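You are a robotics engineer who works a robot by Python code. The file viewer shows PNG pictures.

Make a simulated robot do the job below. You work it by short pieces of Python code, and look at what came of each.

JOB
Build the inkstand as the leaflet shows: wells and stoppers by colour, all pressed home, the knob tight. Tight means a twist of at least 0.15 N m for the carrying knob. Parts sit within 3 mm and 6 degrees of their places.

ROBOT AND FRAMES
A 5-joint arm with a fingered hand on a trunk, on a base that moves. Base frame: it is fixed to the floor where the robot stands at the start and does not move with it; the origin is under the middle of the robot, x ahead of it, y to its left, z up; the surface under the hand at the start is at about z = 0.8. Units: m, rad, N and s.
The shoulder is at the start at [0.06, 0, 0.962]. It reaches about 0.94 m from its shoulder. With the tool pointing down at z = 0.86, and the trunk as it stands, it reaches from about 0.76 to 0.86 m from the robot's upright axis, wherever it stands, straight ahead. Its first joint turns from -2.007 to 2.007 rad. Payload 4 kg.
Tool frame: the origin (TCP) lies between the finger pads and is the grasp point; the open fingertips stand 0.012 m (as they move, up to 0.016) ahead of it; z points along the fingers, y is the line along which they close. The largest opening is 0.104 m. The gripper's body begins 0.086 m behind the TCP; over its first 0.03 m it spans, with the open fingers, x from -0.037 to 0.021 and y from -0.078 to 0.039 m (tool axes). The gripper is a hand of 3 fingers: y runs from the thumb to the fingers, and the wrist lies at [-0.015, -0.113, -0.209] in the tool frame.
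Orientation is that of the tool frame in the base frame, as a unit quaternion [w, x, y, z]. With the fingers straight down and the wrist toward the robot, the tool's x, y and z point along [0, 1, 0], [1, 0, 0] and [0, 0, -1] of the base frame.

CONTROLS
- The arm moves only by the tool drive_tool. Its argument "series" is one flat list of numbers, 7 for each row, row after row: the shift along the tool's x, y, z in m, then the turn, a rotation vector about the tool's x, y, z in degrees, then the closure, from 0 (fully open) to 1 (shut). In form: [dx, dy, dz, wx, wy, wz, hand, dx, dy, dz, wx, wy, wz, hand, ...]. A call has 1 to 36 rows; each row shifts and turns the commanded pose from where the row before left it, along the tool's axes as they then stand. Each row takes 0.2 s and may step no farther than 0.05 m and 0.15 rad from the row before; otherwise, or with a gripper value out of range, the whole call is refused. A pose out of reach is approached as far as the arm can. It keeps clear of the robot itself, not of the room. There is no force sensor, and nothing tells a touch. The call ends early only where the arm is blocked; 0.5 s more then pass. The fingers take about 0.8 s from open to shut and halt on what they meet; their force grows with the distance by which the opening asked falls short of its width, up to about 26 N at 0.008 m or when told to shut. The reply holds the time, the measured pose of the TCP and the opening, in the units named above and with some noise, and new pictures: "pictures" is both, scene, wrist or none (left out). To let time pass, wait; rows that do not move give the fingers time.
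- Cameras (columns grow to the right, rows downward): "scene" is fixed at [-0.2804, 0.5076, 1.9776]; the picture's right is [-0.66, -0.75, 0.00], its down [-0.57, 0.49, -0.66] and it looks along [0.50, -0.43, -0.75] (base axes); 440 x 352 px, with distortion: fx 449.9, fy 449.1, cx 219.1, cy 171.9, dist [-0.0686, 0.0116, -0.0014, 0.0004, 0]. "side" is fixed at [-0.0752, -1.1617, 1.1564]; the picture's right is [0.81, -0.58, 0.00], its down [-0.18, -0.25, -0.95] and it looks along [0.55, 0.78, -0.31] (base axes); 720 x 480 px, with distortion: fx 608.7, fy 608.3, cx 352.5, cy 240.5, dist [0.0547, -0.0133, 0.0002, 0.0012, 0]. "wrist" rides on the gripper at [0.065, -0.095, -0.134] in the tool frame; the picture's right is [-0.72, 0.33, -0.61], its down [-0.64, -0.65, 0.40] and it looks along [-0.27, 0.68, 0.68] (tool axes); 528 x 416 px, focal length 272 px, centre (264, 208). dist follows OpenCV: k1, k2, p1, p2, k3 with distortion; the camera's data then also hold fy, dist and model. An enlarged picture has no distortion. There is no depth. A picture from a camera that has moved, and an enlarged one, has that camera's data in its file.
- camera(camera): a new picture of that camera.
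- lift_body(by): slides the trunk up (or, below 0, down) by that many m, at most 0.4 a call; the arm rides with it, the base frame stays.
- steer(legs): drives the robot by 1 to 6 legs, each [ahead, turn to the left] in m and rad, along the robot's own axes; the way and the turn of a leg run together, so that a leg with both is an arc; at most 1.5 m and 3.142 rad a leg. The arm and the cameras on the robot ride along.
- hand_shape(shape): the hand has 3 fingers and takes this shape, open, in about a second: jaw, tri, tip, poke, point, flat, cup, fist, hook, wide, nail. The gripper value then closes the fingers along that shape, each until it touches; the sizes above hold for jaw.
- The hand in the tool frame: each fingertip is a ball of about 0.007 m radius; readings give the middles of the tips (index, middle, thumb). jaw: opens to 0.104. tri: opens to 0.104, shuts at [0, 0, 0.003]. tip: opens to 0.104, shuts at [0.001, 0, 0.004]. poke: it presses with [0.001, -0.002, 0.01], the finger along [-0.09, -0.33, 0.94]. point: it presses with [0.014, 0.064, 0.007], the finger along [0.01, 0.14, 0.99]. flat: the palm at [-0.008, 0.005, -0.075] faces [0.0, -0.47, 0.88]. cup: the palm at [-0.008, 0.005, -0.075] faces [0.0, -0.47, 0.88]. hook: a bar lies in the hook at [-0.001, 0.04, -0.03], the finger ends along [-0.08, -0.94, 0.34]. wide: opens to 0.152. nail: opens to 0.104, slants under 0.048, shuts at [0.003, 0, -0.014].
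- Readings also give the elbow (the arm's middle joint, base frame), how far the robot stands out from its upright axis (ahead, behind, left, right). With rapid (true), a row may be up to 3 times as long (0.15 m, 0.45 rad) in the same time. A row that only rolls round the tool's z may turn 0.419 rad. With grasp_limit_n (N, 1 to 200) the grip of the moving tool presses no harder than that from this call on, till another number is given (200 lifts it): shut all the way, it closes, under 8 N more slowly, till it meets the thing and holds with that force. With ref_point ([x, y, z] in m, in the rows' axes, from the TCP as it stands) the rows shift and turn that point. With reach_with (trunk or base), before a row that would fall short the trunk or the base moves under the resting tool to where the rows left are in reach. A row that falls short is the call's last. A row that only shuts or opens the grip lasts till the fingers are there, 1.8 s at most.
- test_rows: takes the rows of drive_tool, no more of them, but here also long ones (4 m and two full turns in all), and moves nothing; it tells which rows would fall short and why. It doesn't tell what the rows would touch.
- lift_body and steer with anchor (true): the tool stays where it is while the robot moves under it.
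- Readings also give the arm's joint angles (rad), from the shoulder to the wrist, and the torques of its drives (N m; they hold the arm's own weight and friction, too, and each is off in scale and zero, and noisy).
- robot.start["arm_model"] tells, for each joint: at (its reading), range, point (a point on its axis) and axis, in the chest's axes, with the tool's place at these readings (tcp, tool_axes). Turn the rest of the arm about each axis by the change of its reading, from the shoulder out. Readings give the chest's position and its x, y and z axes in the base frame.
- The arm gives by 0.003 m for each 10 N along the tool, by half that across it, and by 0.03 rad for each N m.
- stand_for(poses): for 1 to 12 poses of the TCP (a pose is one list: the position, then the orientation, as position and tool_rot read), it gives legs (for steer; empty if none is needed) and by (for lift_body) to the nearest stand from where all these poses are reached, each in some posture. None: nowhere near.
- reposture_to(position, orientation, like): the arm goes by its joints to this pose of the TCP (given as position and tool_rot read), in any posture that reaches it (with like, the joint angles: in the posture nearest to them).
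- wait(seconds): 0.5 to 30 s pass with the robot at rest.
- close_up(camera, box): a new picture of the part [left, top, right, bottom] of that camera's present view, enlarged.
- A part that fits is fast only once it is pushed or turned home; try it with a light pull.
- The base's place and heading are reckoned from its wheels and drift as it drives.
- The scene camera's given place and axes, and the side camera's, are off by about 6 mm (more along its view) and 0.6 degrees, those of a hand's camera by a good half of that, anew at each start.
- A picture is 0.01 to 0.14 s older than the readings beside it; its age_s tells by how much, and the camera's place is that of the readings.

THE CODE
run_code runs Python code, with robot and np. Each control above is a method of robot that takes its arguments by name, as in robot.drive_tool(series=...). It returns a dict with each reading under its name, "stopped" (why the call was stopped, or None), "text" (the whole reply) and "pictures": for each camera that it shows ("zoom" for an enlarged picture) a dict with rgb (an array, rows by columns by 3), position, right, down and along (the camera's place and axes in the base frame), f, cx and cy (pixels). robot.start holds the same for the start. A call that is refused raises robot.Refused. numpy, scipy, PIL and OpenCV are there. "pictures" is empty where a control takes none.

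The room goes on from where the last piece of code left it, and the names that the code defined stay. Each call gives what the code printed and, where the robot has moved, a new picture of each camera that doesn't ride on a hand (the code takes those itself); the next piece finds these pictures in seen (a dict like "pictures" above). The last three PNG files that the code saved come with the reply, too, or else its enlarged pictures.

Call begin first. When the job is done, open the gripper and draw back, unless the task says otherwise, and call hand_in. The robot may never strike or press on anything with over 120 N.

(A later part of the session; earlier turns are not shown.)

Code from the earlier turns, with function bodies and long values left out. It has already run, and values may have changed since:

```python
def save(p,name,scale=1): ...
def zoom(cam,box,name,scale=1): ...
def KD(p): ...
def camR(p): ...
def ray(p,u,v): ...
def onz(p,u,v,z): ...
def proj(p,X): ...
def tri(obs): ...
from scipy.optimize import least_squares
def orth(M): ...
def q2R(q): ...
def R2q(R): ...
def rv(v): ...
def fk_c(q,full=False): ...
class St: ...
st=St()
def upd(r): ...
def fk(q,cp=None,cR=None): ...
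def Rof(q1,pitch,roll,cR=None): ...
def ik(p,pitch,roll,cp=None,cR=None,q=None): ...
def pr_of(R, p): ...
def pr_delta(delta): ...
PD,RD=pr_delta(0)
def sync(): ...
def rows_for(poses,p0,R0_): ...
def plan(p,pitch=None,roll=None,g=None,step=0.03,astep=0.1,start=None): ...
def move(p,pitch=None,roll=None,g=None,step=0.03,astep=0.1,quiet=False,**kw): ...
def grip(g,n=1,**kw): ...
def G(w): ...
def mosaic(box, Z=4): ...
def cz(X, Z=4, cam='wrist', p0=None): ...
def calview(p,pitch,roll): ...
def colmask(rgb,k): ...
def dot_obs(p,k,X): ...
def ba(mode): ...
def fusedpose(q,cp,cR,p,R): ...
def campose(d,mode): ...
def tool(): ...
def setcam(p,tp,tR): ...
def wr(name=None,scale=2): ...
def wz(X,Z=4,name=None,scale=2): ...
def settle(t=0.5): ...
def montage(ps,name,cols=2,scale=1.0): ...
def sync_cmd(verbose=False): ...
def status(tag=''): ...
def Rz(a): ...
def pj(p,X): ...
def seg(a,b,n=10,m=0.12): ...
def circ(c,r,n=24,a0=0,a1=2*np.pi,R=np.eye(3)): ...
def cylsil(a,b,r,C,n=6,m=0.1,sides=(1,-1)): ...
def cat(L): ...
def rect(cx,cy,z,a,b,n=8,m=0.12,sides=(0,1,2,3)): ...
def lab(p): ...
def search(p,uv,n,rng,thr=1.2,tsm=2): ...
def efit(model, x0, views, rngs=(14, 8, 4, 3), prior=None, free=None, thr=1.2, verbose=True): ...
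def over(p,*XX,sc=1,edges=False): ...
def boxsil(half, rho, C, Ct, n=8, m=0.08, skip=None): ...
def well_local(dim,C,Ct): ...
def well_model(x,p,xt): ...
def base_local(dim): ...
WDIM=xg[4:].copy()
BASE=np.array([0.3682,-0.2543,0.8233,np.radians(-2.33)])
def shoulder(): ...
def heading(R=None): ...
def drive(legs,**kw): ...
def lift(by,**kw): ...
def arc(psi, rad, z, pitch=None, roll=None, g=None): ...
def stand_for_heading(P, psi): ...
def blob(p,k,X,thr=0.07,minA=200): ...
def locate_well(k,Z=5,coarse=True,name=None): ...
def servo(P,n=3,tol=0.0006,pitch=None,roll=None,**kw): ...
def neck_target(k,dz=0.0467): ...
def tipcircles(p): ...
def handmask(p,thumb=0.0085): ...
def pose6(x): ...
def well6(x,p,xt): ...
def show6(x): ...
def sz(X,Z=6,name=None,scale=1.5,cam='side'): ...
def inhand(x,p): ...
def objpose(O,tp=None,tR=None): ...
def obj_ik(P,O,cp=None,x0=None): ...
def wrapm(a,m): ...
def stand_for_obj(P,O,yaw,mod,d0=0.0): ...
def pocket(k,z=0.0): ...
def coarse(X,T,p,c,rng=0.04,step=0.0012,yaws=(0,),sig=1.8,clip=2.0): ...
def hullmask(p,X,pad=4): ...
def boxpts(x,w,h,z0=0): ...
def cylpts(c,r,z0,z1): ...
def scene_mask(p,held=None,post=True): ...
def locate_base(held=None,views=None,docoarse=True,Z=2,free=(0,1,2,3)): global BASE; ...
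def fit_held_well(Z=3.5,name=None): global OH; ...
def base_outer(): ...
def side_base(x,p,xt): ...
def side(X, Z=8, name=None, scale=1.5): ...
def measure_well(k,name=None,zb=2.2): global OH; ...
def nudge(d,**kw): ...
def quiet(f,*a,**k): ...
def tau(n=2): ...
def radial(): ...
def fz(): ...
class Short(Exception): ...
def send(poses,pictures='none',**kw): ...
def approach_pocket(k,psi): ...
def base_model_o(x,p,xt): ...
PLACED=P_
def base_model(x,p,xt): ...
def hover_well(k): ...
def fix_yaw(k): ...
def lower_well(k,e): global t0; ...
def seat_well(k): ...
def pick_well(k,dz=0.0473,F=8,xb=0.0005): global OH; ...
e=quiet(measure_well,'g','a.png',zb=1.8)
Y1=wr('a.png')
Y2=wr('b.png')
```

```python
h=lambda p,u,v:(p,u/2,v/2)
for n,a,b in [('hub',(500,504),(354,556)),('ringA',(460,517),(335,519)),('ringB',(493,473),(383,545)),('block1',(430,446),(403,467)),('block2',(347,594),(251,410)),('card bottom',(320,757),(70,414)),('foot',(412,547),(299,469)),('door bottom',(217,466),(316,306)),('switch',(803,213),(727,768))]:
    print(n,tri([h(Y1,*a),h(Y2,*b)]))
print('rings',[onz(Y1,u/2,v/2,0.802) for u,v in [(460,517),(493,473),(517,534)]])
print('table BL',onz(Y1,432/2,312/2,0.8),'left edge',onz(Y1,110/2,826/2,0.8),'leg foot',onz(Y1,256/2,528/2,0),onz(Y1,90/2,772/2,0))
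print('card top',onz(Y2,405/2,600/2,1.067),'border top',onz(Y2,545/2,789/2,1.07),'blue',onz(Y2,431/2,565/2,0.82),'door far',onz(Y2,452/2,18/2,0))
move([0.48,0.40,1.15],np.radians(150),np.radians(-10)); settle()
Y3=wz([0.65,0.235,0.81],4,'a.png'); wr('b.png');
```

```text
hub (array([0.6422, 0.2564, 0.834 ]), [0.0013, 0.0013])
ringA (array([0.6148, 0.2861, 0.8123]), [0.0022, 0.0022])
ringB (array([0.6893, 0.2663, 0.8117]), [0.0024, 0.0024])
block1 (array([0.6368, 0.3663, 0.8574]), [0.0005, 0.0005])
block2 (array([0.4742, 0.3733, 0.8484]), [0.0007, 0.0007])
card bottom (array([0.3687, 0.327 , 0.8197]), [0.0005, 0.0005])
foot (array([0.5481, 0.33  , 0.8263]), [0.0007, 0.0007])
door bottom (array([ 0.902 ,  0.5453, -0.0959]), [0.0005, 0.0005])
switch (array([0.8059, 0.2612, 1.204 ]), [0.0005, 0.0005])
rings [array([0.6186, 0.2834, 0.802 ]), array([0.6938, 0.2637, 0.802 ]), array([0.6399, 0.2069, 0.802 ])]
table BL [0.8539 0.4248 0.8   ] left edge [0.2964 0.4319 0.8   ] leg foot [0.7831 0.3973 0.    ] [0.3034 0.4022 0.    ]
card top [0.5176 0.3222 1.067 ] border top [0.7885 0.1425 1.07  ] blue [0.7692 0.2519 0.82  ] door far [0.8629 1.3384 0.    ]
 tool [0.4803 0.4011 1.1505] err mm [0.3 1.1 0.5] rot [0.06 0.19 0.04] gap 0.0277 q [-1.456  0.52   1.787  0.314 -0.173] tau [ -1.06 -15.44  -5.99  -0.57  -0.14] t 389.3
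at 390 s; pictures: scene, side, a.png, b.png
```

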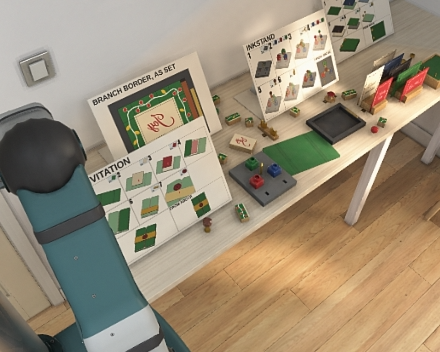

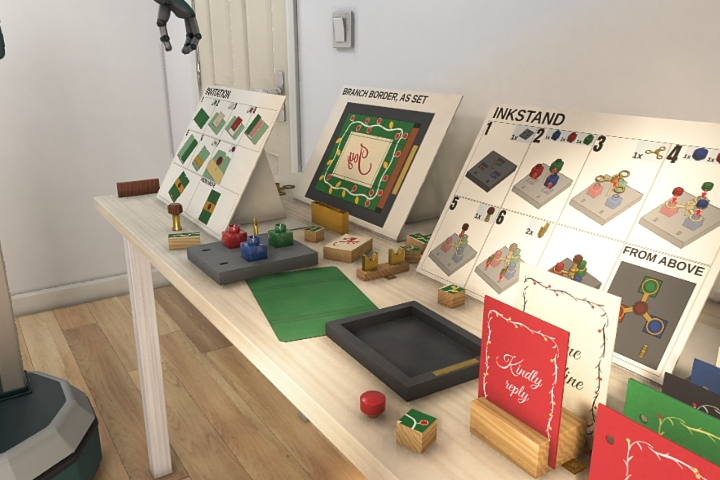

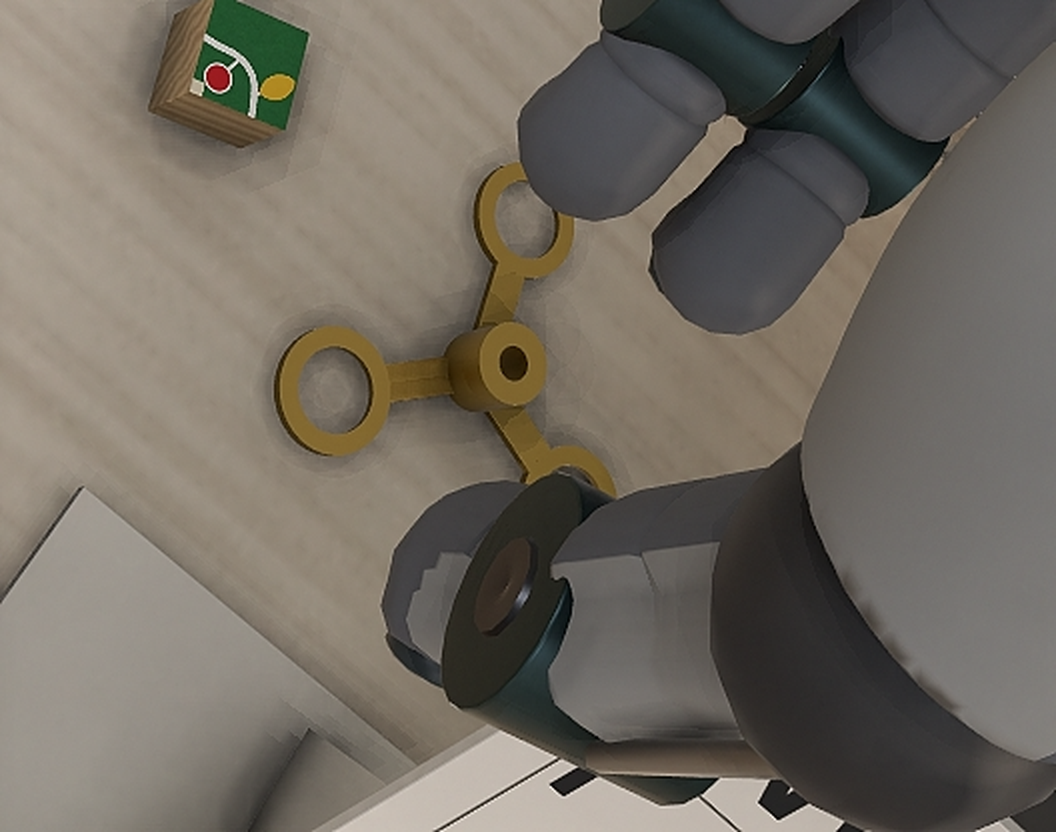

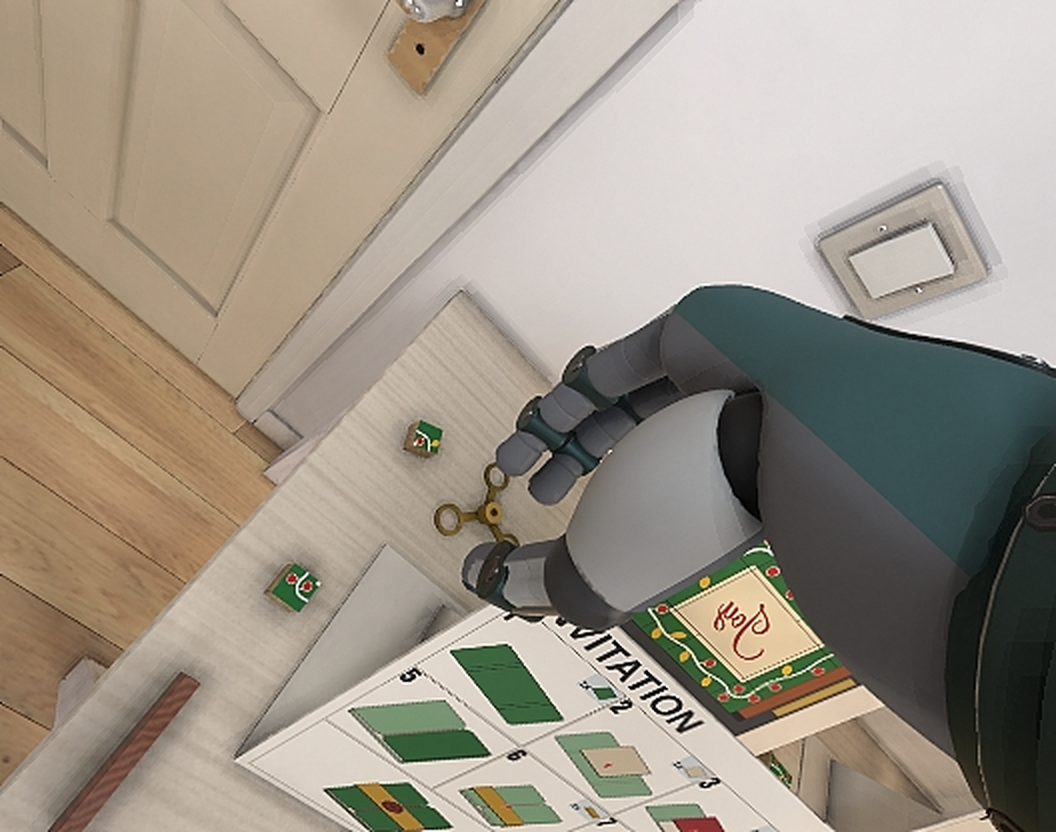

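```python
arc(np.radians(-45),0.45,1.19,PD,RD)
drive([[-0.31,0]])
arc(np.radians(-110),0.43,1.19)
drive([[0,np.radians(90)]])
arc(np.radians(-70),0.43,1.19)
print(st.r['stands out'])
drive([[0.30,0]])
settle(); Y4=wr('a.png')
```

```text
tool [0.2288 0.1413 1.1909] err mm [ 0.7 -1.   0.9] rot [-0.06 -0.07  0.01] gap 0.0277 q [-0.756  0.108  2.309  0.077  0.   ] tau [-0.69 -9.32 -6.07 -0.62 -0.13] t 393.6
base [-0.0901  0.828  -1.572 ] -90.1 shoulder [-0.0912  0.7661  1.3076] tcp [0.2304 0.4484 1.1915] stopped None
 tool [-0.2359  0.3626  1.19  ] err mm [2.4 0.6 0. ] rot [-0.29  0.23  0.05] gap 0.0277 q [ 0.387  0.051  2.386  0.052 -0.002] tau [ 0.28 -7.36 -5.87 -0.6  -0.12] t 399.3
base [-0.0903  0.8225 -0.01  ] -0.6 shoulder [-0.0297  0.825   1.3073] tcp [0.3701 0.6751 1.1899] stopped None
 tool [0.1214 0.4229 1.1915] err mm [4.1 2.  1.5] rot [-0.14 -0.26  0.24] gap 0.0277 q [1.243 0.054 2.377 0.061 0.007] tau [ 0.15 -7.28 -5.59 -0.71 -0.13] t 405.9
[0.286, 0.286, 0.326, 0.463]
base [0.2093 0.8256 0.001 ] 0.1 shoulder [0.2661 0.8241 1.3068] tcp [0.416  0.4211 1.192 ] stopped None
at 409 s; pictures: scene, side, a.png
```

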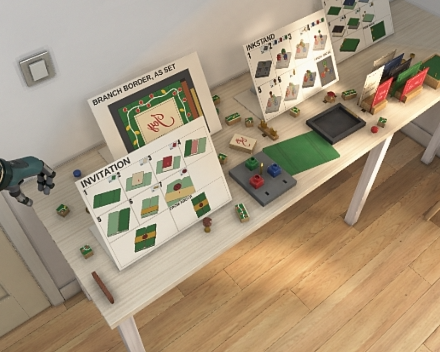

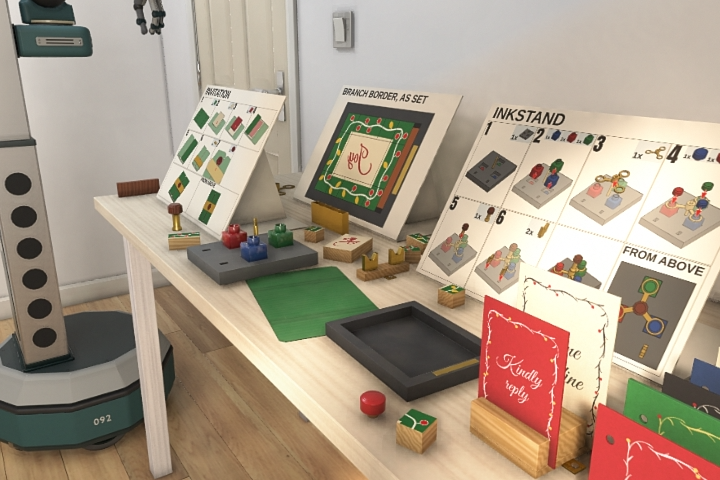

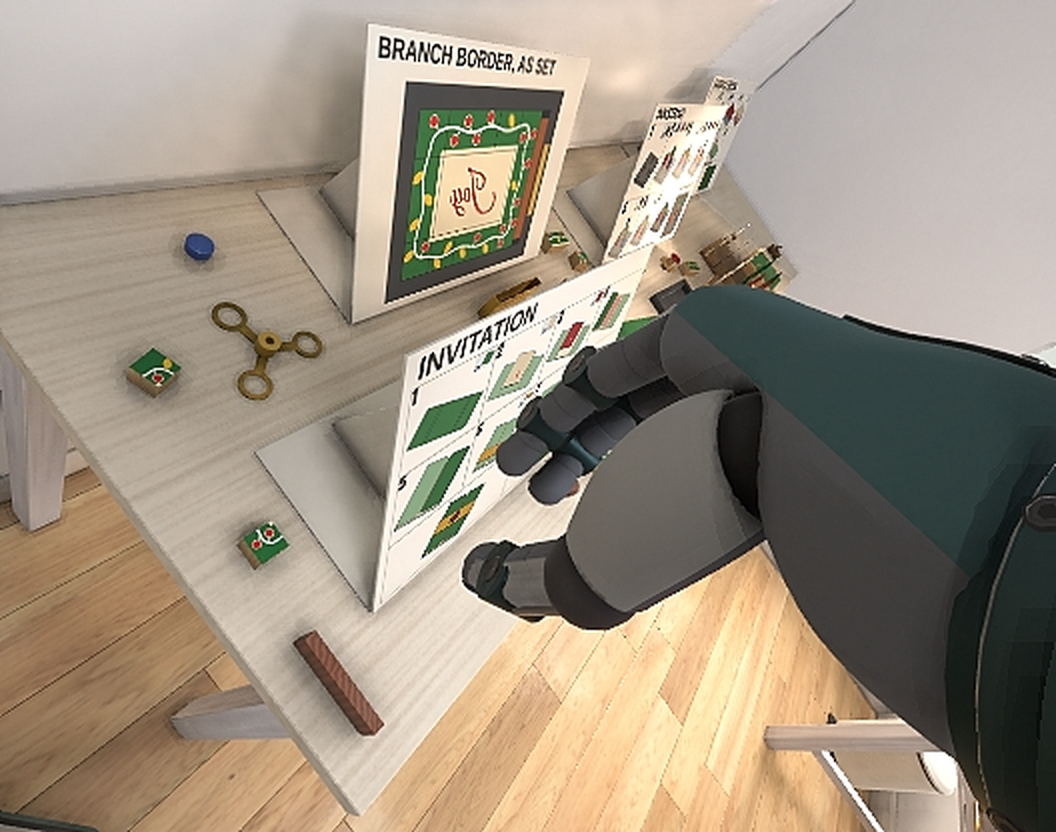

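```python
def O2(p,u,v,z): return onz(p,u/2,v/2,z)
RG=np.array([O2(Y4,u,v,0.803) for u,v in [(229,317),(306,345),(255,384)]]); YK=RG.mean(0); print('yoke',YK,np.degrees(np.arctan2(*(RG-YK)[:,1::-1].T)))
print('wall',O2(Y4,0,204,0.8),O2(Y4,300,175,0.8),'end',O2(Y4,0,325,0.8),O2(Y4,358,815,0.8),'card top',O2(Y4,405,355,1.067),'bottom',O2(Y4,374,612,0.8),'border top',O2(Y4,368,24,1.067),'bot',O2(Y4,352,323,0.8),'blue',O2(Y4,199,243,0.82),'block',O2(Y4,155,365,0.823))
```

```text
yoke [0.6426 0.2397 0.803 ] [  14.377  -106.5031  134.5055]
wall [0.8476 0.3605 0.8   ] [0.8436 0.0513 0.8   ] end [0.7378 0.4149 0.8   ] [0.2413 0.4222 0.8   ] card top [0.509  0.3156 1.067 ] bottom [0.3578 0.3109 0.8   ] border top [0.7807 0.1312 1.067 ] bot [0.6357 0.1244 0.8   ] blue [0.7636 0.2385 0.82  ] block [0.6552 0.3458 0.823 ]
at 409 s; pictures: none, as the robot has not moved
```

```python
drive([[0.25,0]])
move([YK[0],YK[1]+0.03,1.15],PD,RD)
move([YK[0],YK[1]+0.0,0.96]); settle()
def yoke_local(dim,C,Ct):
    Rr,ri,ro,t,rh,hh,rb,wa=dim; L=[]
    def lower(X,N):
        # edge whose wall faces the camera: silhouette is the lower edge
        X=X.copy(); f=((Ct[:2]-X[:,:2])*N[:,:2]).sum(1)>0; X[f,2]=0; return X
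    for k in range(3):
        a=k*2*np.pi/3; u=np.array([np.cos(a),np.sin(a),0]); v=np.array([-u[1],u[0],0]); c=Rr*u+[0,0,t]
        X,T=circ(c,ri,20); L.append((lower(X,c-X),T))
        X,T=circ(c,ro,20,a-2.6,a+2.6); L.append((lower(X,X-c),T))
        for s_ in(1,-1):
            X,T=seg(u*0.014+v*s_*wa/2+[0,0,t],u*0.029+v*s_*wa/2+[0,0,t],4,0.1); L.append((lower(X,np.tile(v*s_,(4,1))),T))
    L+=[circ([0,0,hh],rh,20),circ([0,0,hh],rb,12),cylsil([0,0,t+0.002],[0,0,hh],rh,C,5)]
    return cat(L)
YDIM=np.array([0.046,0.011,0.016,0.003,0.0105,0.024,0.0045,0.009])
def yoke_model(x,p,xt):
    R=Rz(x[3]);C=R.T@(p['position']-x[:3]);Ct=Rz(xt[3]).T@(p['position']-xt[:3])
    X,T=yoke_local(x[4:12],C,Ct); return X@R.T+x[:3],T@R.T
YV=[wz(YK,2.6)]
x=np.r_[YK[:2],0.8,np.radians(14.2),YDIM]; YV[0]['mask']=handmask(YV[0]); X,T=yoke_model(x,YV[0],x); d,yw=coarse(X,T,YV[0],x[:3],rng=0.02,step=0.0008,yaws=np.radians([-2,0,2])); x[:3]+=d; x[3]+=yw
move([x[0]-0.02,x[1]+0.06,0.93],quiet=True); settle(); YV.append(wz(x[:3],2.6))
move([x[0],x[1],0.90],quiet=True); settle(); YV.append(wz(x[:3],2.2))
for v in YV: v['mask']=handmask(v)
xy=efit(yoke_model,x,YV,rngs=(8,6,4,3),free=[0,1,2,3,5,6,7,8,9,10,11]); print(xy,np.degrees(xy[3]))
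montage([over(v,yoke_model(xy,v,xy)[0],sc=1.0) for v in YV[:2]],'a.png'); save({'rgb':over(YV[2],yoke_model(xy,YV[2],xy)[0],sc=2)},'b.png')
```

```text
base [0.4547 0.8242 0.003 ] 0.2 shoulder [0.5131 0.8245 1.3083] tcp [0.6633 0.4214 1.1919] stopped None
 tool [0.6434 0.2705 1.1503] err mm [0.8 0.8 0.3] rot [0.17 0.06 0.02] gap 0.0277 q [1.368 0.471 1.92  0.108 0.   ] tau [ -0.2  -14.4   -5.95  -0.72  -0.15] t 412.6
 tool [0.6426 0.2387 0.9601] err mm [-0.1 -1.   0.1] rot [ 0.18  0.02 -0.06] gap 0.0277 q [ 1.381  0.955  1.738 -0.195  0.   ] tau [ -0.21 -18.39  -4.4   -0.69  -0.09] t 414.5
coarse 1.84 [-0.8 -0.   0. ] 0.0
fit inl 535/543 rms 0.36 sd*1e3 [0.02 0.03 0.09 0.29 0.02 0.02 0.11 0.02 0.08 0.03 0.07]
[0.641  0.2389 0.8028 0.2487 0.046  0.0111 0.0164 0.0001 0.0109 0.0151 0.0046 0.0098] 14.250520136510033
at 418 s; pictures: scene, side, a.png, b.png
```

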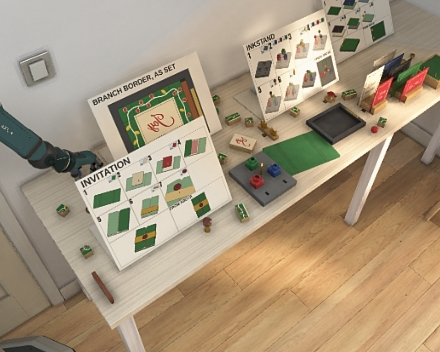

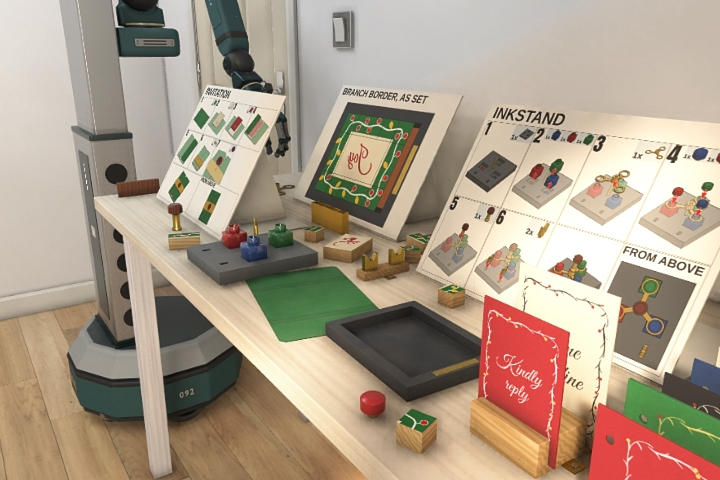

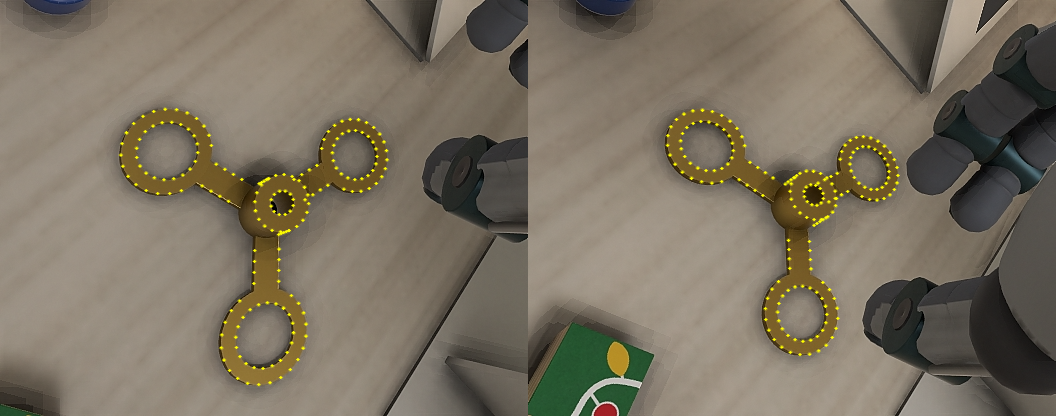

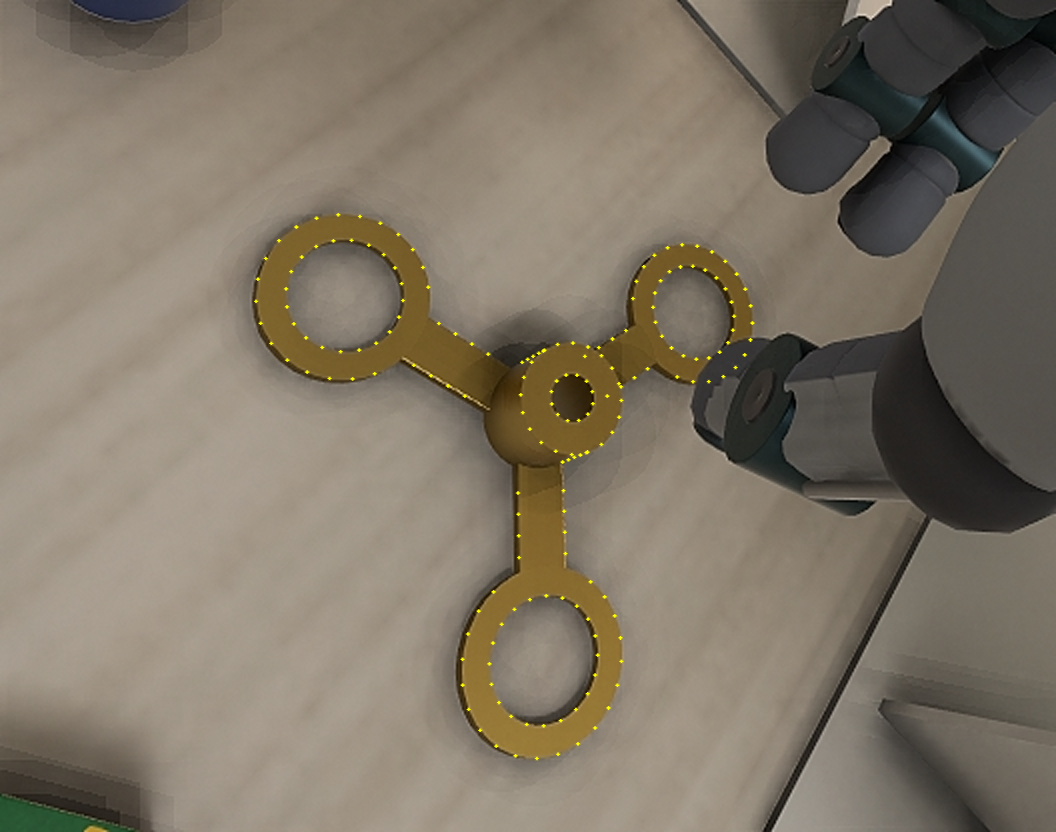

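```python
YDIM=xy[4:].copy(); YDIM[3]=0.0; YOKE=xy[:4].copy()
def locate_yoke(Z=2.2):
    global YOKE
    p=wz(YOKE[:3],Z); p['mask']=handmask(p); x=efit(yoke_model,np.r_[YOKE,YDIM],[p],rngs=(8,5,3),free=[0,1,3]); YOKE=x[:4].copy(); print('yoke',YOKE[:3],np.degrees(YOKE[3])); return p
def yoke6(x,p,xt):
    R=rv(x[3:6]);C=R.T@(p['position']-x[:3]);Ct=rv(xt[3:6]).T@(p['position']-xt[:3])
    X,T=yoke_local(YDIM,C,Ct); return X@R.T+x[:3],T@R.T
tg=lambda: np.r_[YOKE[:2],0.8165]-st.Rc@np.array([-0.0002,0.0005,0])
grip(G(0.034)); servo(tg()+[0,0,0.03]); settle(); locate_yoke()
servo(tg()+[0,0,0.008]); servo(tg(),step=0.003); settle(); p1=locate_yoke(); e=tg()-tool()[0]; print(e*1e3)
assert np.abs(e).max()<0.003
grip(1.0,grasp_limit_n=7); grip(1.0,grasp_limit_n=10); settle(); p2=locate_yoke()
OH=inhand(np.r_[YOKE[:3],0,0,YOKE[3]],p2)
move(st.pc+[0,0,0.008],step=0.004,quiet=True); move(st.pc+[0,0,0.02],step=0.015,quiet=True); settle()
def fit_held_yoke(Z=2.1,rngs=(14,9,5,3)):
    global OH
    x0=objpose(OH); p=wz(x0[:3],Z); p['mask']=handmask(p); x=efit(yoke6,x0,[p],rngs=rngs); OH=inhand(x,p); print('YOKE',show6(x),'in hand',OH[0]*1e3,st.gap); return p,x
p3,x=fit_held_yoke(); settle(1.5); p4,x4=fit_held_yoke(); print(st.tips)
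montage([p1,p2,over(p3,yoke6(x,p3,x)[0]),over(p4,yoke6(x4,p4,x4)[0])],'a.png')
```

```text
grip 0.673076923076923 gap 0.0344 tips [[0.0076, 0.0241, 0.0033], [-0.009, 0.0246, 0.0036], [-0.0002, -0.0254, 0.0024]]
servo left mm [ 0.4 -0.1  0.1] tool [0.6407 0.2396 0.8464] head -79.52
fit inl 154/154 rms 0.27 sd*1e3 [0.01 0.01 0.3 ]
yoke [0.6406 0.2386 0.8028] 14.18620056139794
servo left mm [0.4 0.3 0.3] tool [0.6403 0.2389 0.8242] head -79.45
servo left mm [-0.1  0.1  0.6] tool [0.6408 0.2391 0.8159] head -79.52
fit inl 119/120 rms 0.40 sd*1e3 [0.02 0.02 0.57]
yoke [0.6411 0.2389 0.8028] 14.236301824174053
[0.4388 0.401  0.6048]
grip 1.0 gap 0.016 tips [[0.0081, 0.0146, 0.0045], [-0.0093, 0.0146, 0.0043], [0.0004, -0.0178, 0.0035]]
grip 1.0 gap 0.0162 tips [[0.0081, 0.0146, 0.0045], [-0.0091, 0.0126, 0.0048], [0.0003, -0.0159, 0.0031]]
fit inl 93/94 rms 0.39 sd*1e3 [0.03 0.02 0.6 ]
yoke [0.6413 0.2386 0.8028] 16.981582510936093
fit inl 71/79 rms 0.27 sd*1e3 [0.03 0.05 0.07 2.6  1.97 1.2 ]
YOKE pos [0.64   0.2391 0.8302] yaw 20.16 up-axis(deg) [-0.38  0.51] in hand [ 0.2405  0.4391 13.2787] 0.0149
fit inl 72/80 rms 0.32 sd*1e3 [0.04 0.06 0.09 3.23 2.39 1.44]
YOKE pos [0.64   0.2392 0.8303] yaw 20.16 up-axis(deg) [-0.38  0.55] in hand [ 0.2479  0.4352 13.2741] 0.0149
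[[ 0.0086  0.0126  0.003 ]
 [-0.0091  0.0126  0.0048]
 [ 0.0003 -0.0159  0.0031]]
at 432 s; pictures: scene, side, a.png
```

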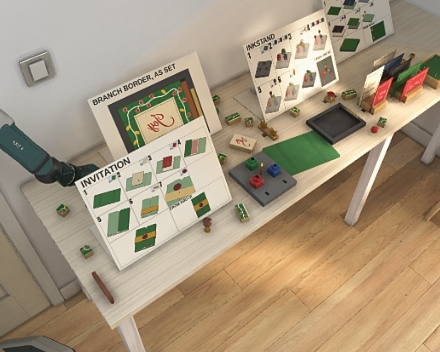

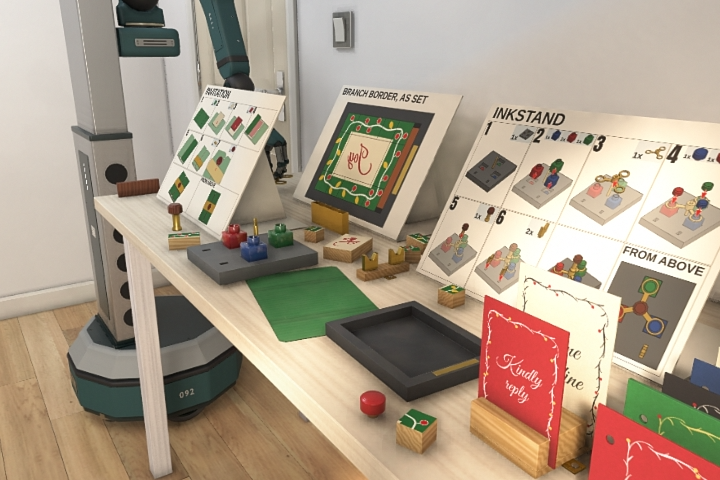

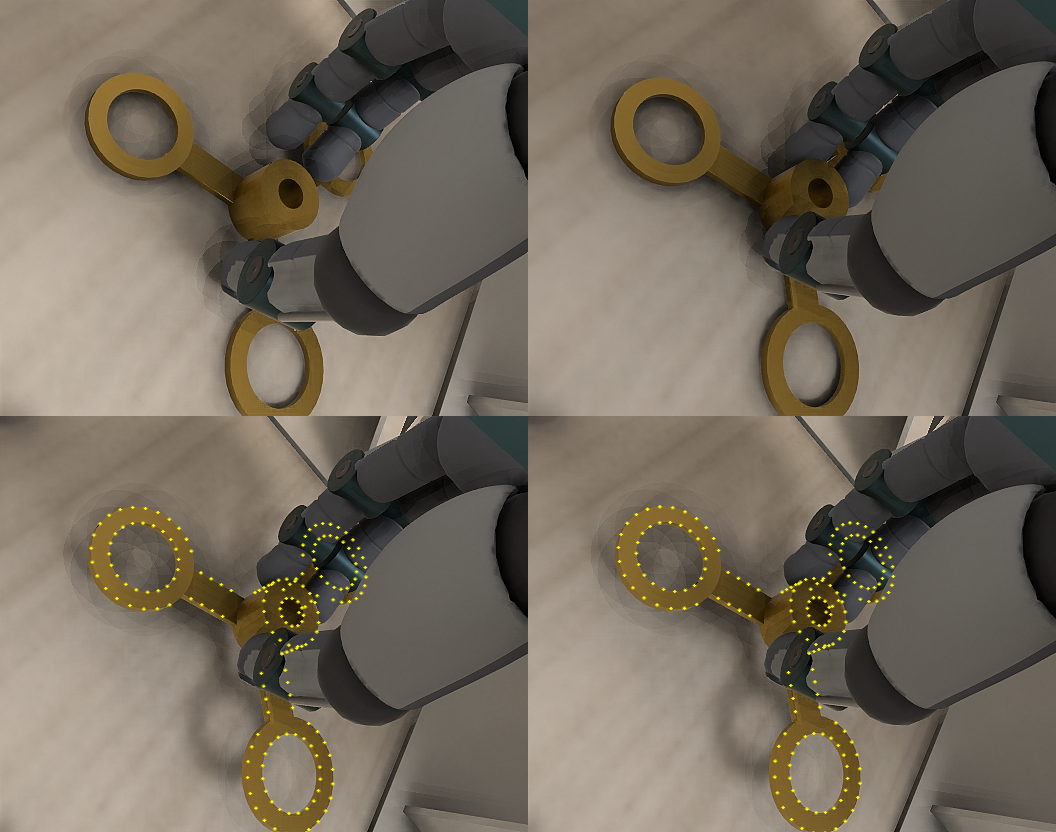

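```python
move([0.645,0.26,1.0],step=0.025,quiet=True); move([0.63,0.39,1.19],step=0.025,quiet=True)
drive([[-0.55,0]])
arc(np.radians(-25),0.45,1.19)
drive([[0,np.radians(-90)]])
arc(np.radians(-35),0.45,1.19)
fit_held_yoke()
drive([[0.75,0]])
settle(); fit_held_yoke()
w=wr('a.png'); save({'rgb':over(w,base_model(BASE,w,0)[0],sc=2)},'a.png')
```

```text
base [-0.103   0.8246  0.009 ] 0.5 shoulder [-0.0391  0.8257  1.3067] tcp [0.0812 0.3905 1.19  ] stopped None
 tool [0.3698 0.6354 1.19  ] err mm [ 1.1 -0.1  0. ] rot [ 0.17 -0.14 -0.09] gap 0.0142 q [0.476 0.112 2.307 0.077 0.005] tau [-1.   -9.33 -6.45 -0.76 -0.01] t 442.5
base [-0.0987  0.8263 -1.544 ] -88.5 shoulder [-0.0983  0.7642  1.3077] tcp [-0.2783  0.3512  1.1901] stopped None
 tool [0.2716 0.503  1.1898] err mm [ 1.3 -3.1 -0.2] rot [-0.12  0.25  0.08] gap 0.0167 q [-0.89   0.117  2.302  0.079 -0.007] tau [-1.   -9.51 -6.76 -0.73 -0.1 ] t 450.5
fit inl 51/78 rms 0.59 sd*1e3 [0.09 0.18 0.23 9.63 6.39 4.5 ]
YOKE pos [0.2723 0.5043 1.1789] yaw 65.71 up-axis(deg) [-1.33  0.9 ] in hand [ 1.4826 -0.2096 10.9154] 0.0167
base [-0.0746  0.0896 -1.533 ] -87.8 shoulder [-0.0724  0.0281  1.3082] tcp [ 0.3004 -0.2305  1.1917] stopped None
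fit inl 80/86 rms 0.28 sd*1e3 [0.03 0.06 0.07 2.36 1.68 1.13]
YOKE pos [ 0.3003 -0.2301  1.178 ] yaw 63.46 up-axis(deg) [ 0.87 -1.74] in hand [ 0.5876  0.3629 12.8512] 0.0166
at 455 s; pictures: scene, side, a.png
```

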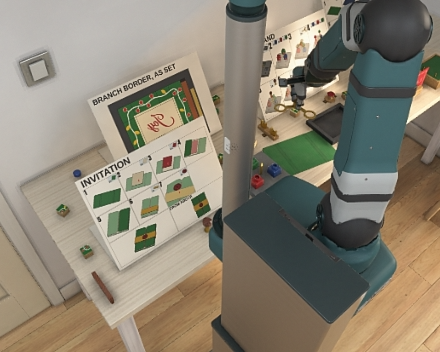

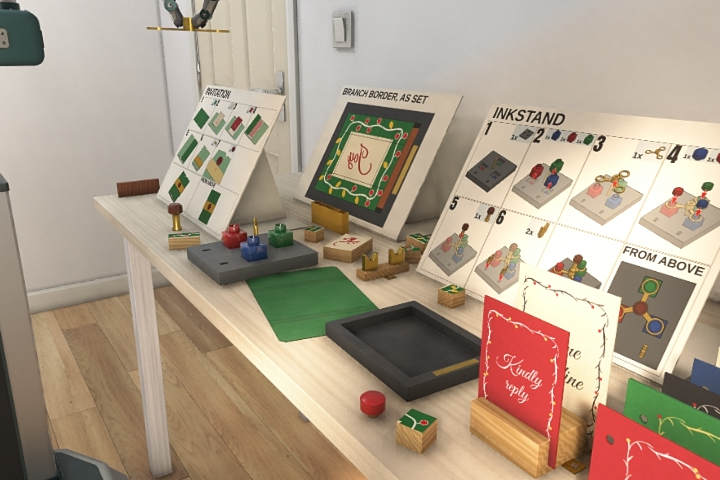

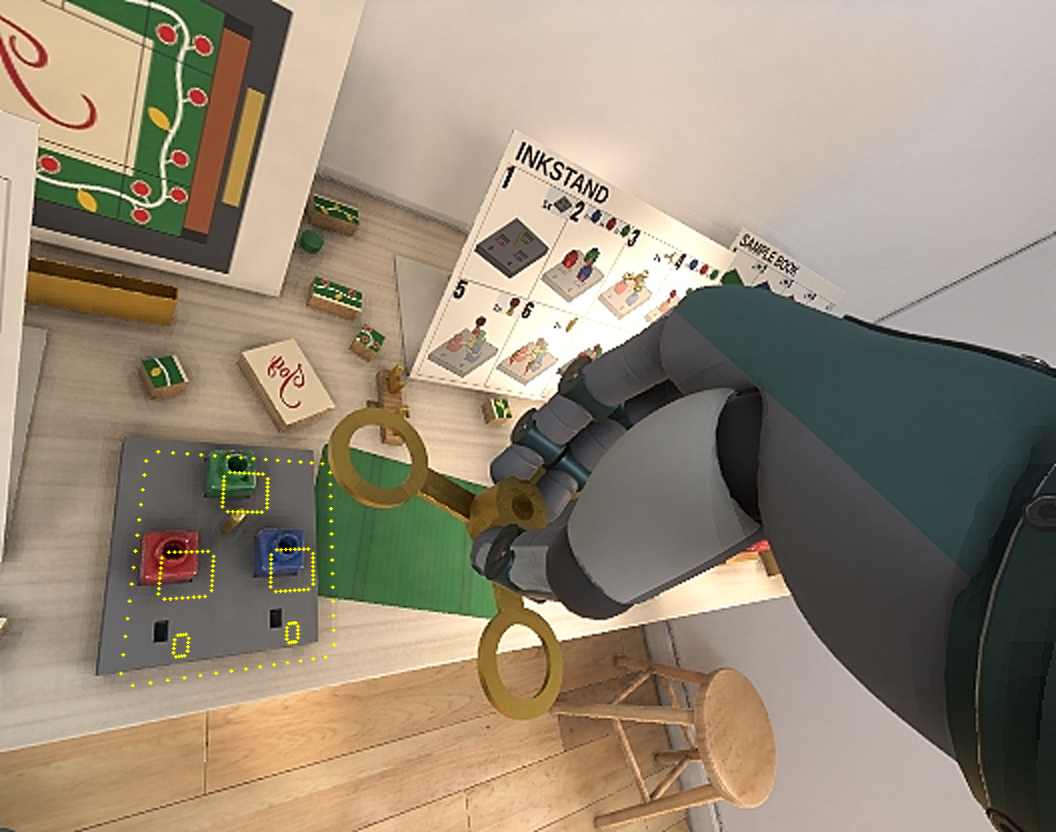

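```python
def yoke_pts(x):
    R=rv(x[3:6]); return [ (np.vstack([circ([0.046*np.cos(a),0.046*np.sin(a),z],0.0168,14)[0] for z in (0,-0.003)])@R.T+x[:3]) for a in np.arange(3)*2*np.pi/3]+[np.array([[r_*np.cos(a)-s_*0.005*np.sin(a),r_*np.sin(a)+s_*0.005*np.cos(a),z] for r_ in(0,0.03) for s_ in(1,-1) for z in(0,-0.003)])@R.T+x[:3] for a in np.arange(3)*2*np.pi/3]+[cylpts([0,0,0],0.011,-0.003,0.015)@R.T+x[:3]]
YOKE_ON=None; STOP_ON=[]
def scene_mask(p,held=None,post=True):
    mk=handmask(p)
    if post: mk|=hullmask(p,cylpts(BASE[:3],0.0045,0,0.054),2)
    for k in PLACED:
        c=pocket(k,-0.012); mk|=hullmask(p,boxpts(np.r_[c,0,0,BASE[3]],0.0335,0.0355,0.0125),1)|hullmask(p,cylpts(c,0.01,0.03,0.047),2)
    for k in STOP_ON: mk|=hullmask(p,cylpts(pocket(k,0),0.0135,0.034,0.05),2)
    if YOKE_ON is not None:
        for H_ in yoke_pts(np.r_[BASE[:3]+[0,0,YOKE_ON],0,0,BASE[3]]): mk|=hullmask(p,H_,2)
    if held is not None:
        for H_ in (held if isinstance(held,list) else [held]): mk|=hullmask(p,H_,3)
    return mk
locate_base(yoke_pts(objpose(OH)),Z=2.5)
PY=lambda z: BASE[:3]+[0,0,z]
def find_stand(P,O,yaw,mod,turn,d0):
    u=np.array([np.cos(st.base[2]),np.sin(st.base[2]),0]); cR=Rz(turn)@st.cR
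    def f(d):
        cp=st.cp+u*d[0]; up=O[1][:,2]; pr=least_squares(lambda x:(Rof(0,x[0],x[1],np.eye(3))@up)[:2],[PD,1e-3]).x
        q,R,ok=ik(P,pr[0],pr[1],cp=cp,cR=cR); Ro=R@O[1]; return [wrapm(np.arctan2(Ro[1,0],Ro[0,0])-yaw,mod)]
    return float(least_squares(f,[d0],diff_step=1e-3).x[0])
d=find_stand(PY(0.05),OH,BASE[3],2*np.pi/3,np.radians(28),0.45); print(d)
move([0.32,-0.15,1.17],quiet=True)
drive([[d,0],[0,np.radians(28)]])
p,pi_,ro,yaw,ok=obj_ik(PY(0.12),OH); print(np.degrees(yaw),np.degrees(BASE[3])); move(p+[0,0,0.1],pi_,ro); move(p); settle()
vs=locate_base(yoke_pts(objpose(OH)),Z=1.8); ph,xh=fit_held_yoke()
print('drive needed',stand_for_obj(PY(0.05),OH,BASE[3],2*np.pi/3),'yaw err',np.degrees(wrapm(obj_ik(PY(0.05),OH)[3]-BASE[3],2*np.pi/3)))
montage([over(vs[0],base_model(BASE,vs[0],0)[0]),over(ph,yoke6(xh,ph,xh)[0])],'a.png')
```

```text
coarse 1.69 [11.6 14.   0. ] 1.0
fit inl 99/107 rms 0.45 sd*1e3 [0.09 0.06 0.25 0.7 ]
base [ 0.3905 -0.2157  0.8237] 0.74
0.41560460596877613
base [-0.0555 -0.3268 -1.03  ] -59.0 shoulder [-0.0245 -0.3793  1.3075] tcp [ 0.4039 -0.3426  1.1705] stopped None
120.83185824014957 0.7409578156985102
 tool [ 0.3907 -0.2184  1.0561] err mm [ 0.7 -2.1 -0.4] rot [ 0.09 -0.24 -0.29] gap 0.0145 q [-1.367  0.48   2.377 -0.396 -0.026] tau [ -1.26 -12.69  -3.4   -0.86  -0.08] t 462.6
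 tool [ 0.3892 -0.2172  0.9572] err mm [-0.7 -0.9  0.7] rot [ 0.12 -0.2  -0.23] gap 0.0148 q [-1.37   0.806  2.29  -0.634 -0.024] tau [ -0.91 -14.78  -1.97  -0.77  -0.07] t 463.9
coarse 1.46 [0.8 4.4 0. ] -1.0
fit inl 84/84 rms 0.52 sd*1e3 [0.05 0.06 0.19 0.83]
base [ 0.3914 -0.2098  0.8236] 0.82
fit inl 90/92 rms 0.32 sd*1e3 [0.06 0.03 0.08 2.82 2.18 1.28]
YOKE pos [ 0.39   -0.2166  0.9438] yaw 121.46 up-axis(deg) [ 0.1  -0.37] in hand [ 0.6423  0.0335 13.2814] 0.0148
drive needed -0.015694229979426724 yaw err 1.957229160196654
at 464 s; pictures: scene, side, a.png
```

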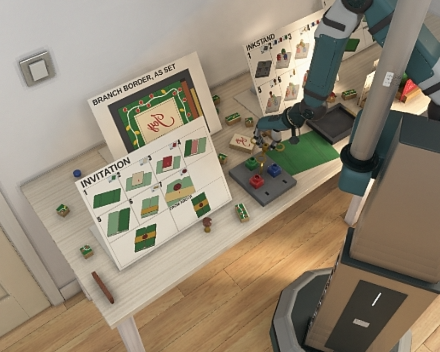

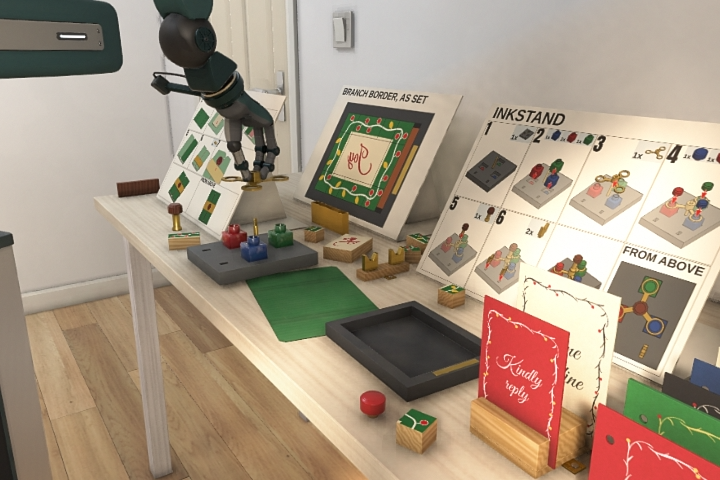

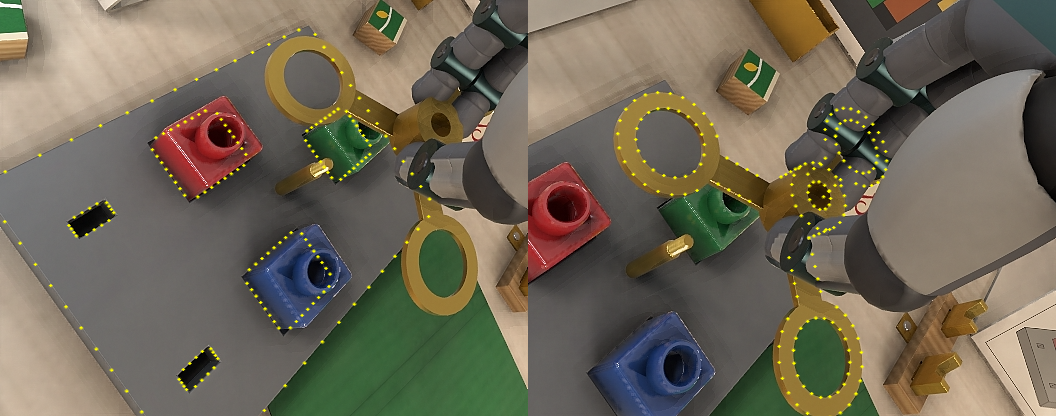

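```python
drive([[-0.016,0]])
p,pi_,ro,yaw,ok=obj_ik(PY(0.13),OH); move(p,pi_,ro,quiet=True); settle()
vs=locate_base(yoke_pts(objpose(OH)),Z=1.8); ph,xh=fit_held_yoke()
print('yaw err',np.degrees(wrapm(obj_ik(PY(0.05),OH)[3]-BASE[3],2*np.pi/3)))
def neck_model(x,p,xt):
    a=np.arctan2(*(p['position']-xt[:3])[1::-1])
    return cat([circ(x[:3],WDIM[4],16),circ(x[:3]-[0,0,0.0007],WDIM[3],12,a+np.pi-1.3,a+np.pi+1.3)])
def side_neck(x,p,xt):
    return cat([neck_model(x,p,xt),cylsil(x[:3]-[0,0,0.009],x[:3]-[0,0,0.002],0.01,p['position'],5)])
NECK={}
ims=[]
for k in 'rgb':
    c=pocket(k,0.0348); v=wz(c,5); v['mask']=handmask(v)
    for H_ in yoke_pts(objpose(OH)): v['mask']|=hullmask(v,H_,3)
    s_=side(c,12)
    x=efit(lambda x,p,xt:side_neck(x,p,xt),c,[v,s_],rngs=(12,8,5,3),verbose=True); NECK[k]=Rz(BASE[3]).T@(x-BASE[:3]); print(k,(x-c)*1e3); ims+=[over(v,side_neck(x,v,x)[0]),over(s_,side_neck(x,s_,x)[0])[30:446,96:624]]
montage(ims,'a.png')
```

```text
base [-0.0611 -0.3169 -1.033 ] -59.2 shoulder [-0.0335 -0.3654  1.3076] tcp [ 0.38   -0.2023  0.9569] stopped None
coarse 1.5 [-1.6 -0.4  0. ] 0.0
fit inl 73/76 rms 0.46 sd*1e3 [0.05 0.06 0.18 0.78]
base [ 0.391  -0.2092  0.8234] 0.79
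fit inl 86/90 rms 0.31 sd*1e3 [0.06 0.03 0.08 2.93 2.09 1.19]
YOKE pos [ 0.3924 -0.209   0.9532] yaw 123.96 up-axis(deg) [-0.94  0.12] in hand [ 0.1983  0.0138 13.1418] 0.015
yaw err 2.6107370192159864
fit inl 58/76 rms 0.84 sd*1e3 [0.07 0.05 0.06]
r [-0.0857 -0.0046  0.3301]
fit inl 50/71 rms 0.82 sd*1e3 [0.06 0.06 0.07]
g [-0.5639 -0.435   0.2557]
fit inl 40/72 rms 0.60 sd*1e3 [0.03 0.04 0.04]
b [0.1094 0.3045 0.3726]
at 467 s; pictures: scene, side, a.png
```

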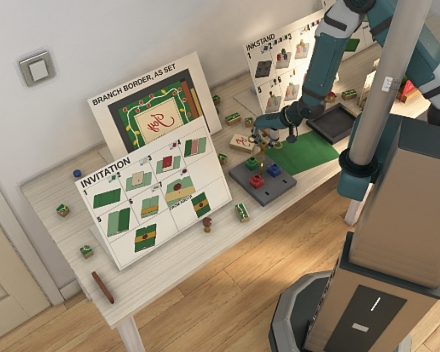

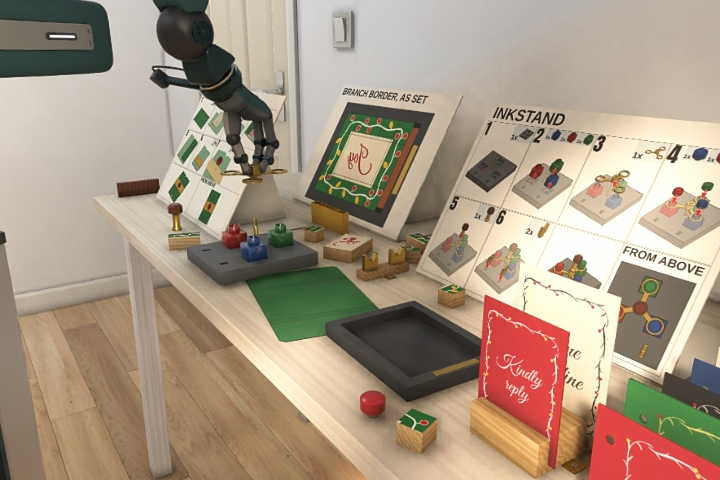

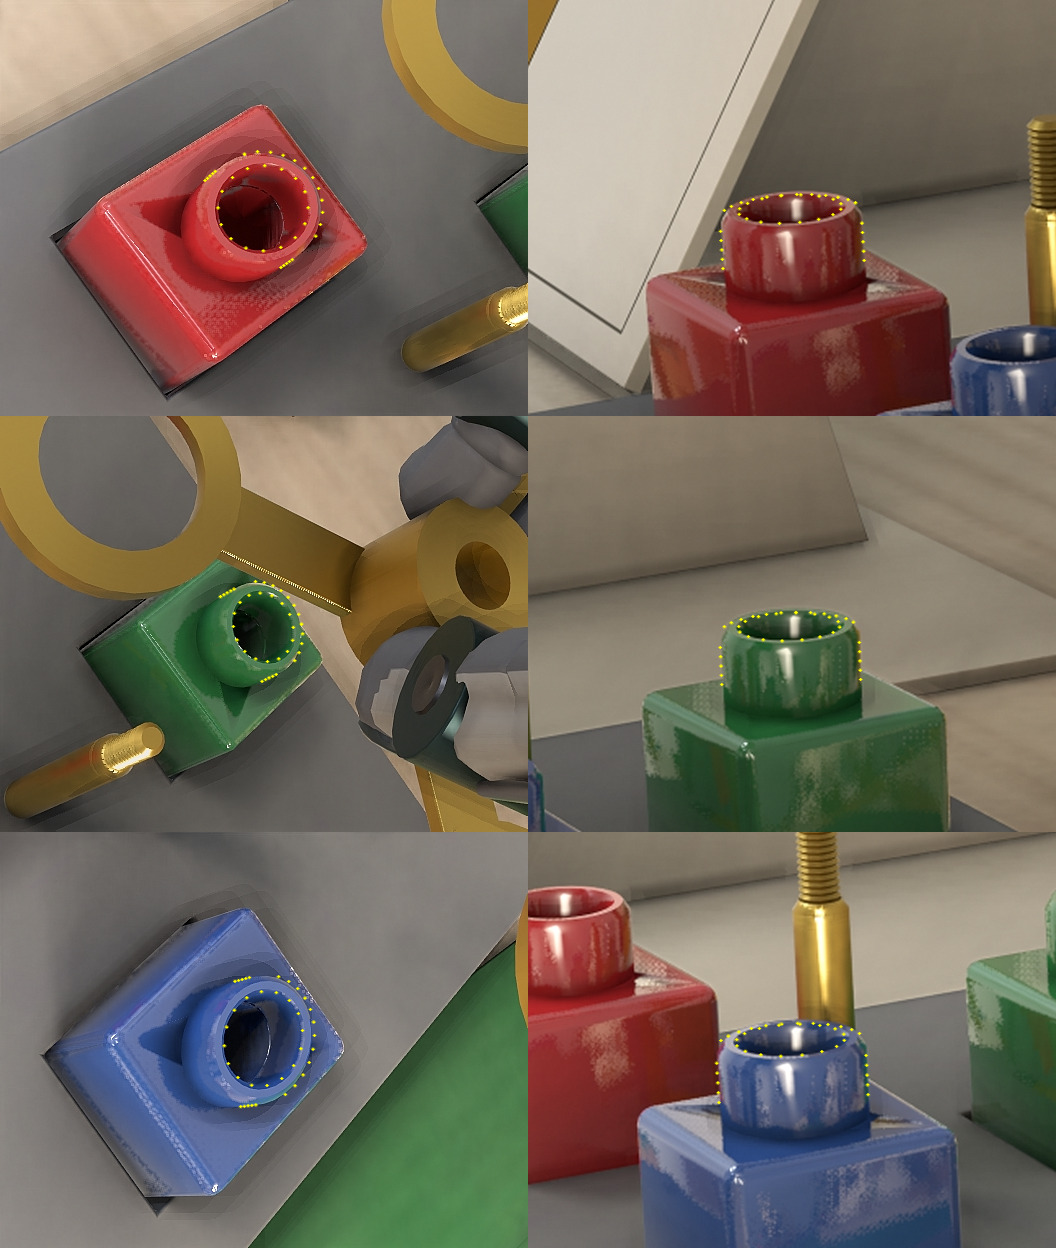

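```python
def measure_yoke(name=None):
    global OH
    x0=objpose(OH); p=wz(x0[:3]-[0.015,0,0.015],1.7)
    locate_base(yoke_pts(x0),views=[p,wz(BASE[:3]-[0.06,0,0],2.2)],docoarse=False)
    ph,x=fit_held_yoke(rngs=(10,6,4,3)); R=rv(x[3:6]); e=x[:3]-R[:,2]*0.003-BASE[:3]
    ye=wrapm(np.arctan2(R[1,0],R[0,0])-BASE[3],2*np.pi/3)
    print('YOKE underside err mm',np.round(e*1e3,2),'yaw',np.degrees(ye).round(2),'tilt',np.degrees(R[:2,2]).round(2))
    if name:
        s_=side(BASE[:3]+[0,0,0.045],7)
        montage([over(s_,yoke6(x,s_,x)[0],sc=1.4),over(ph,yoke6(x,ph,x)[0],base_model(BASE,ph,0)[0],sc=1.7)],name,cols=1)
    return e,ye
d=stand_for_obj(PY(0.05),OH,BASE[3],2*np.pi/3); drive([[d,0]])
p,pi_,ro,yaw,ok=obj_ik(PY(0.10),OH); move(p,pi_,ro,quiet=True); settle()
locate_base(yoke_pts(objpose(OH)),Z=1.8); fit_held_yoke()
p,pi_,ro,yaw,ok=obj_ik(PY(0.066),OH); move(p,pi_,ro,step=0.01,quiet=True); settle()
e,ye=quiet(measure_yoke,'a.png')
```

```text
base [-0.0763 -0.2989 -1.032 ] -59.1 shoulder [-0.0435 -0.3482  1.3072] tcp [ 0.381  -0.1933  0.9663] stopped None
coarse 1.37 [-0.4 -0.4  0. ] 0.0
fit inl 86/90 rms 0.56 sd*1e3 [0.06 0.07 0.18 0.98]
base [ 0.3904 -0.2093  0.8237] 0.83
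fit inl 91/96 rms 0.33 sd*1e3 [0.06 0.03 0.08 3.05 2.18 1.27]
YOKE pos [ 0.3913 -0.209   0.9236] yaw 118.11 up-axis(deg) [-0.43  0.41] in hand [ 0.602  -0.0269 13.1198] 0.0151
YOKE pos [ 0.3915 -0.2102  0.8904] yaw 120.09 up-axis(deg) [ 0.41 -0.78] in hand [ 0.393   0.1727 13.304 ] 0.0142
YOKE underside err mm [ 1.12 -0.37 63.98] yaw -0.7 tilt [ 0.41 -0.78]
at 472 s; pictures: scene, side, a.png
```

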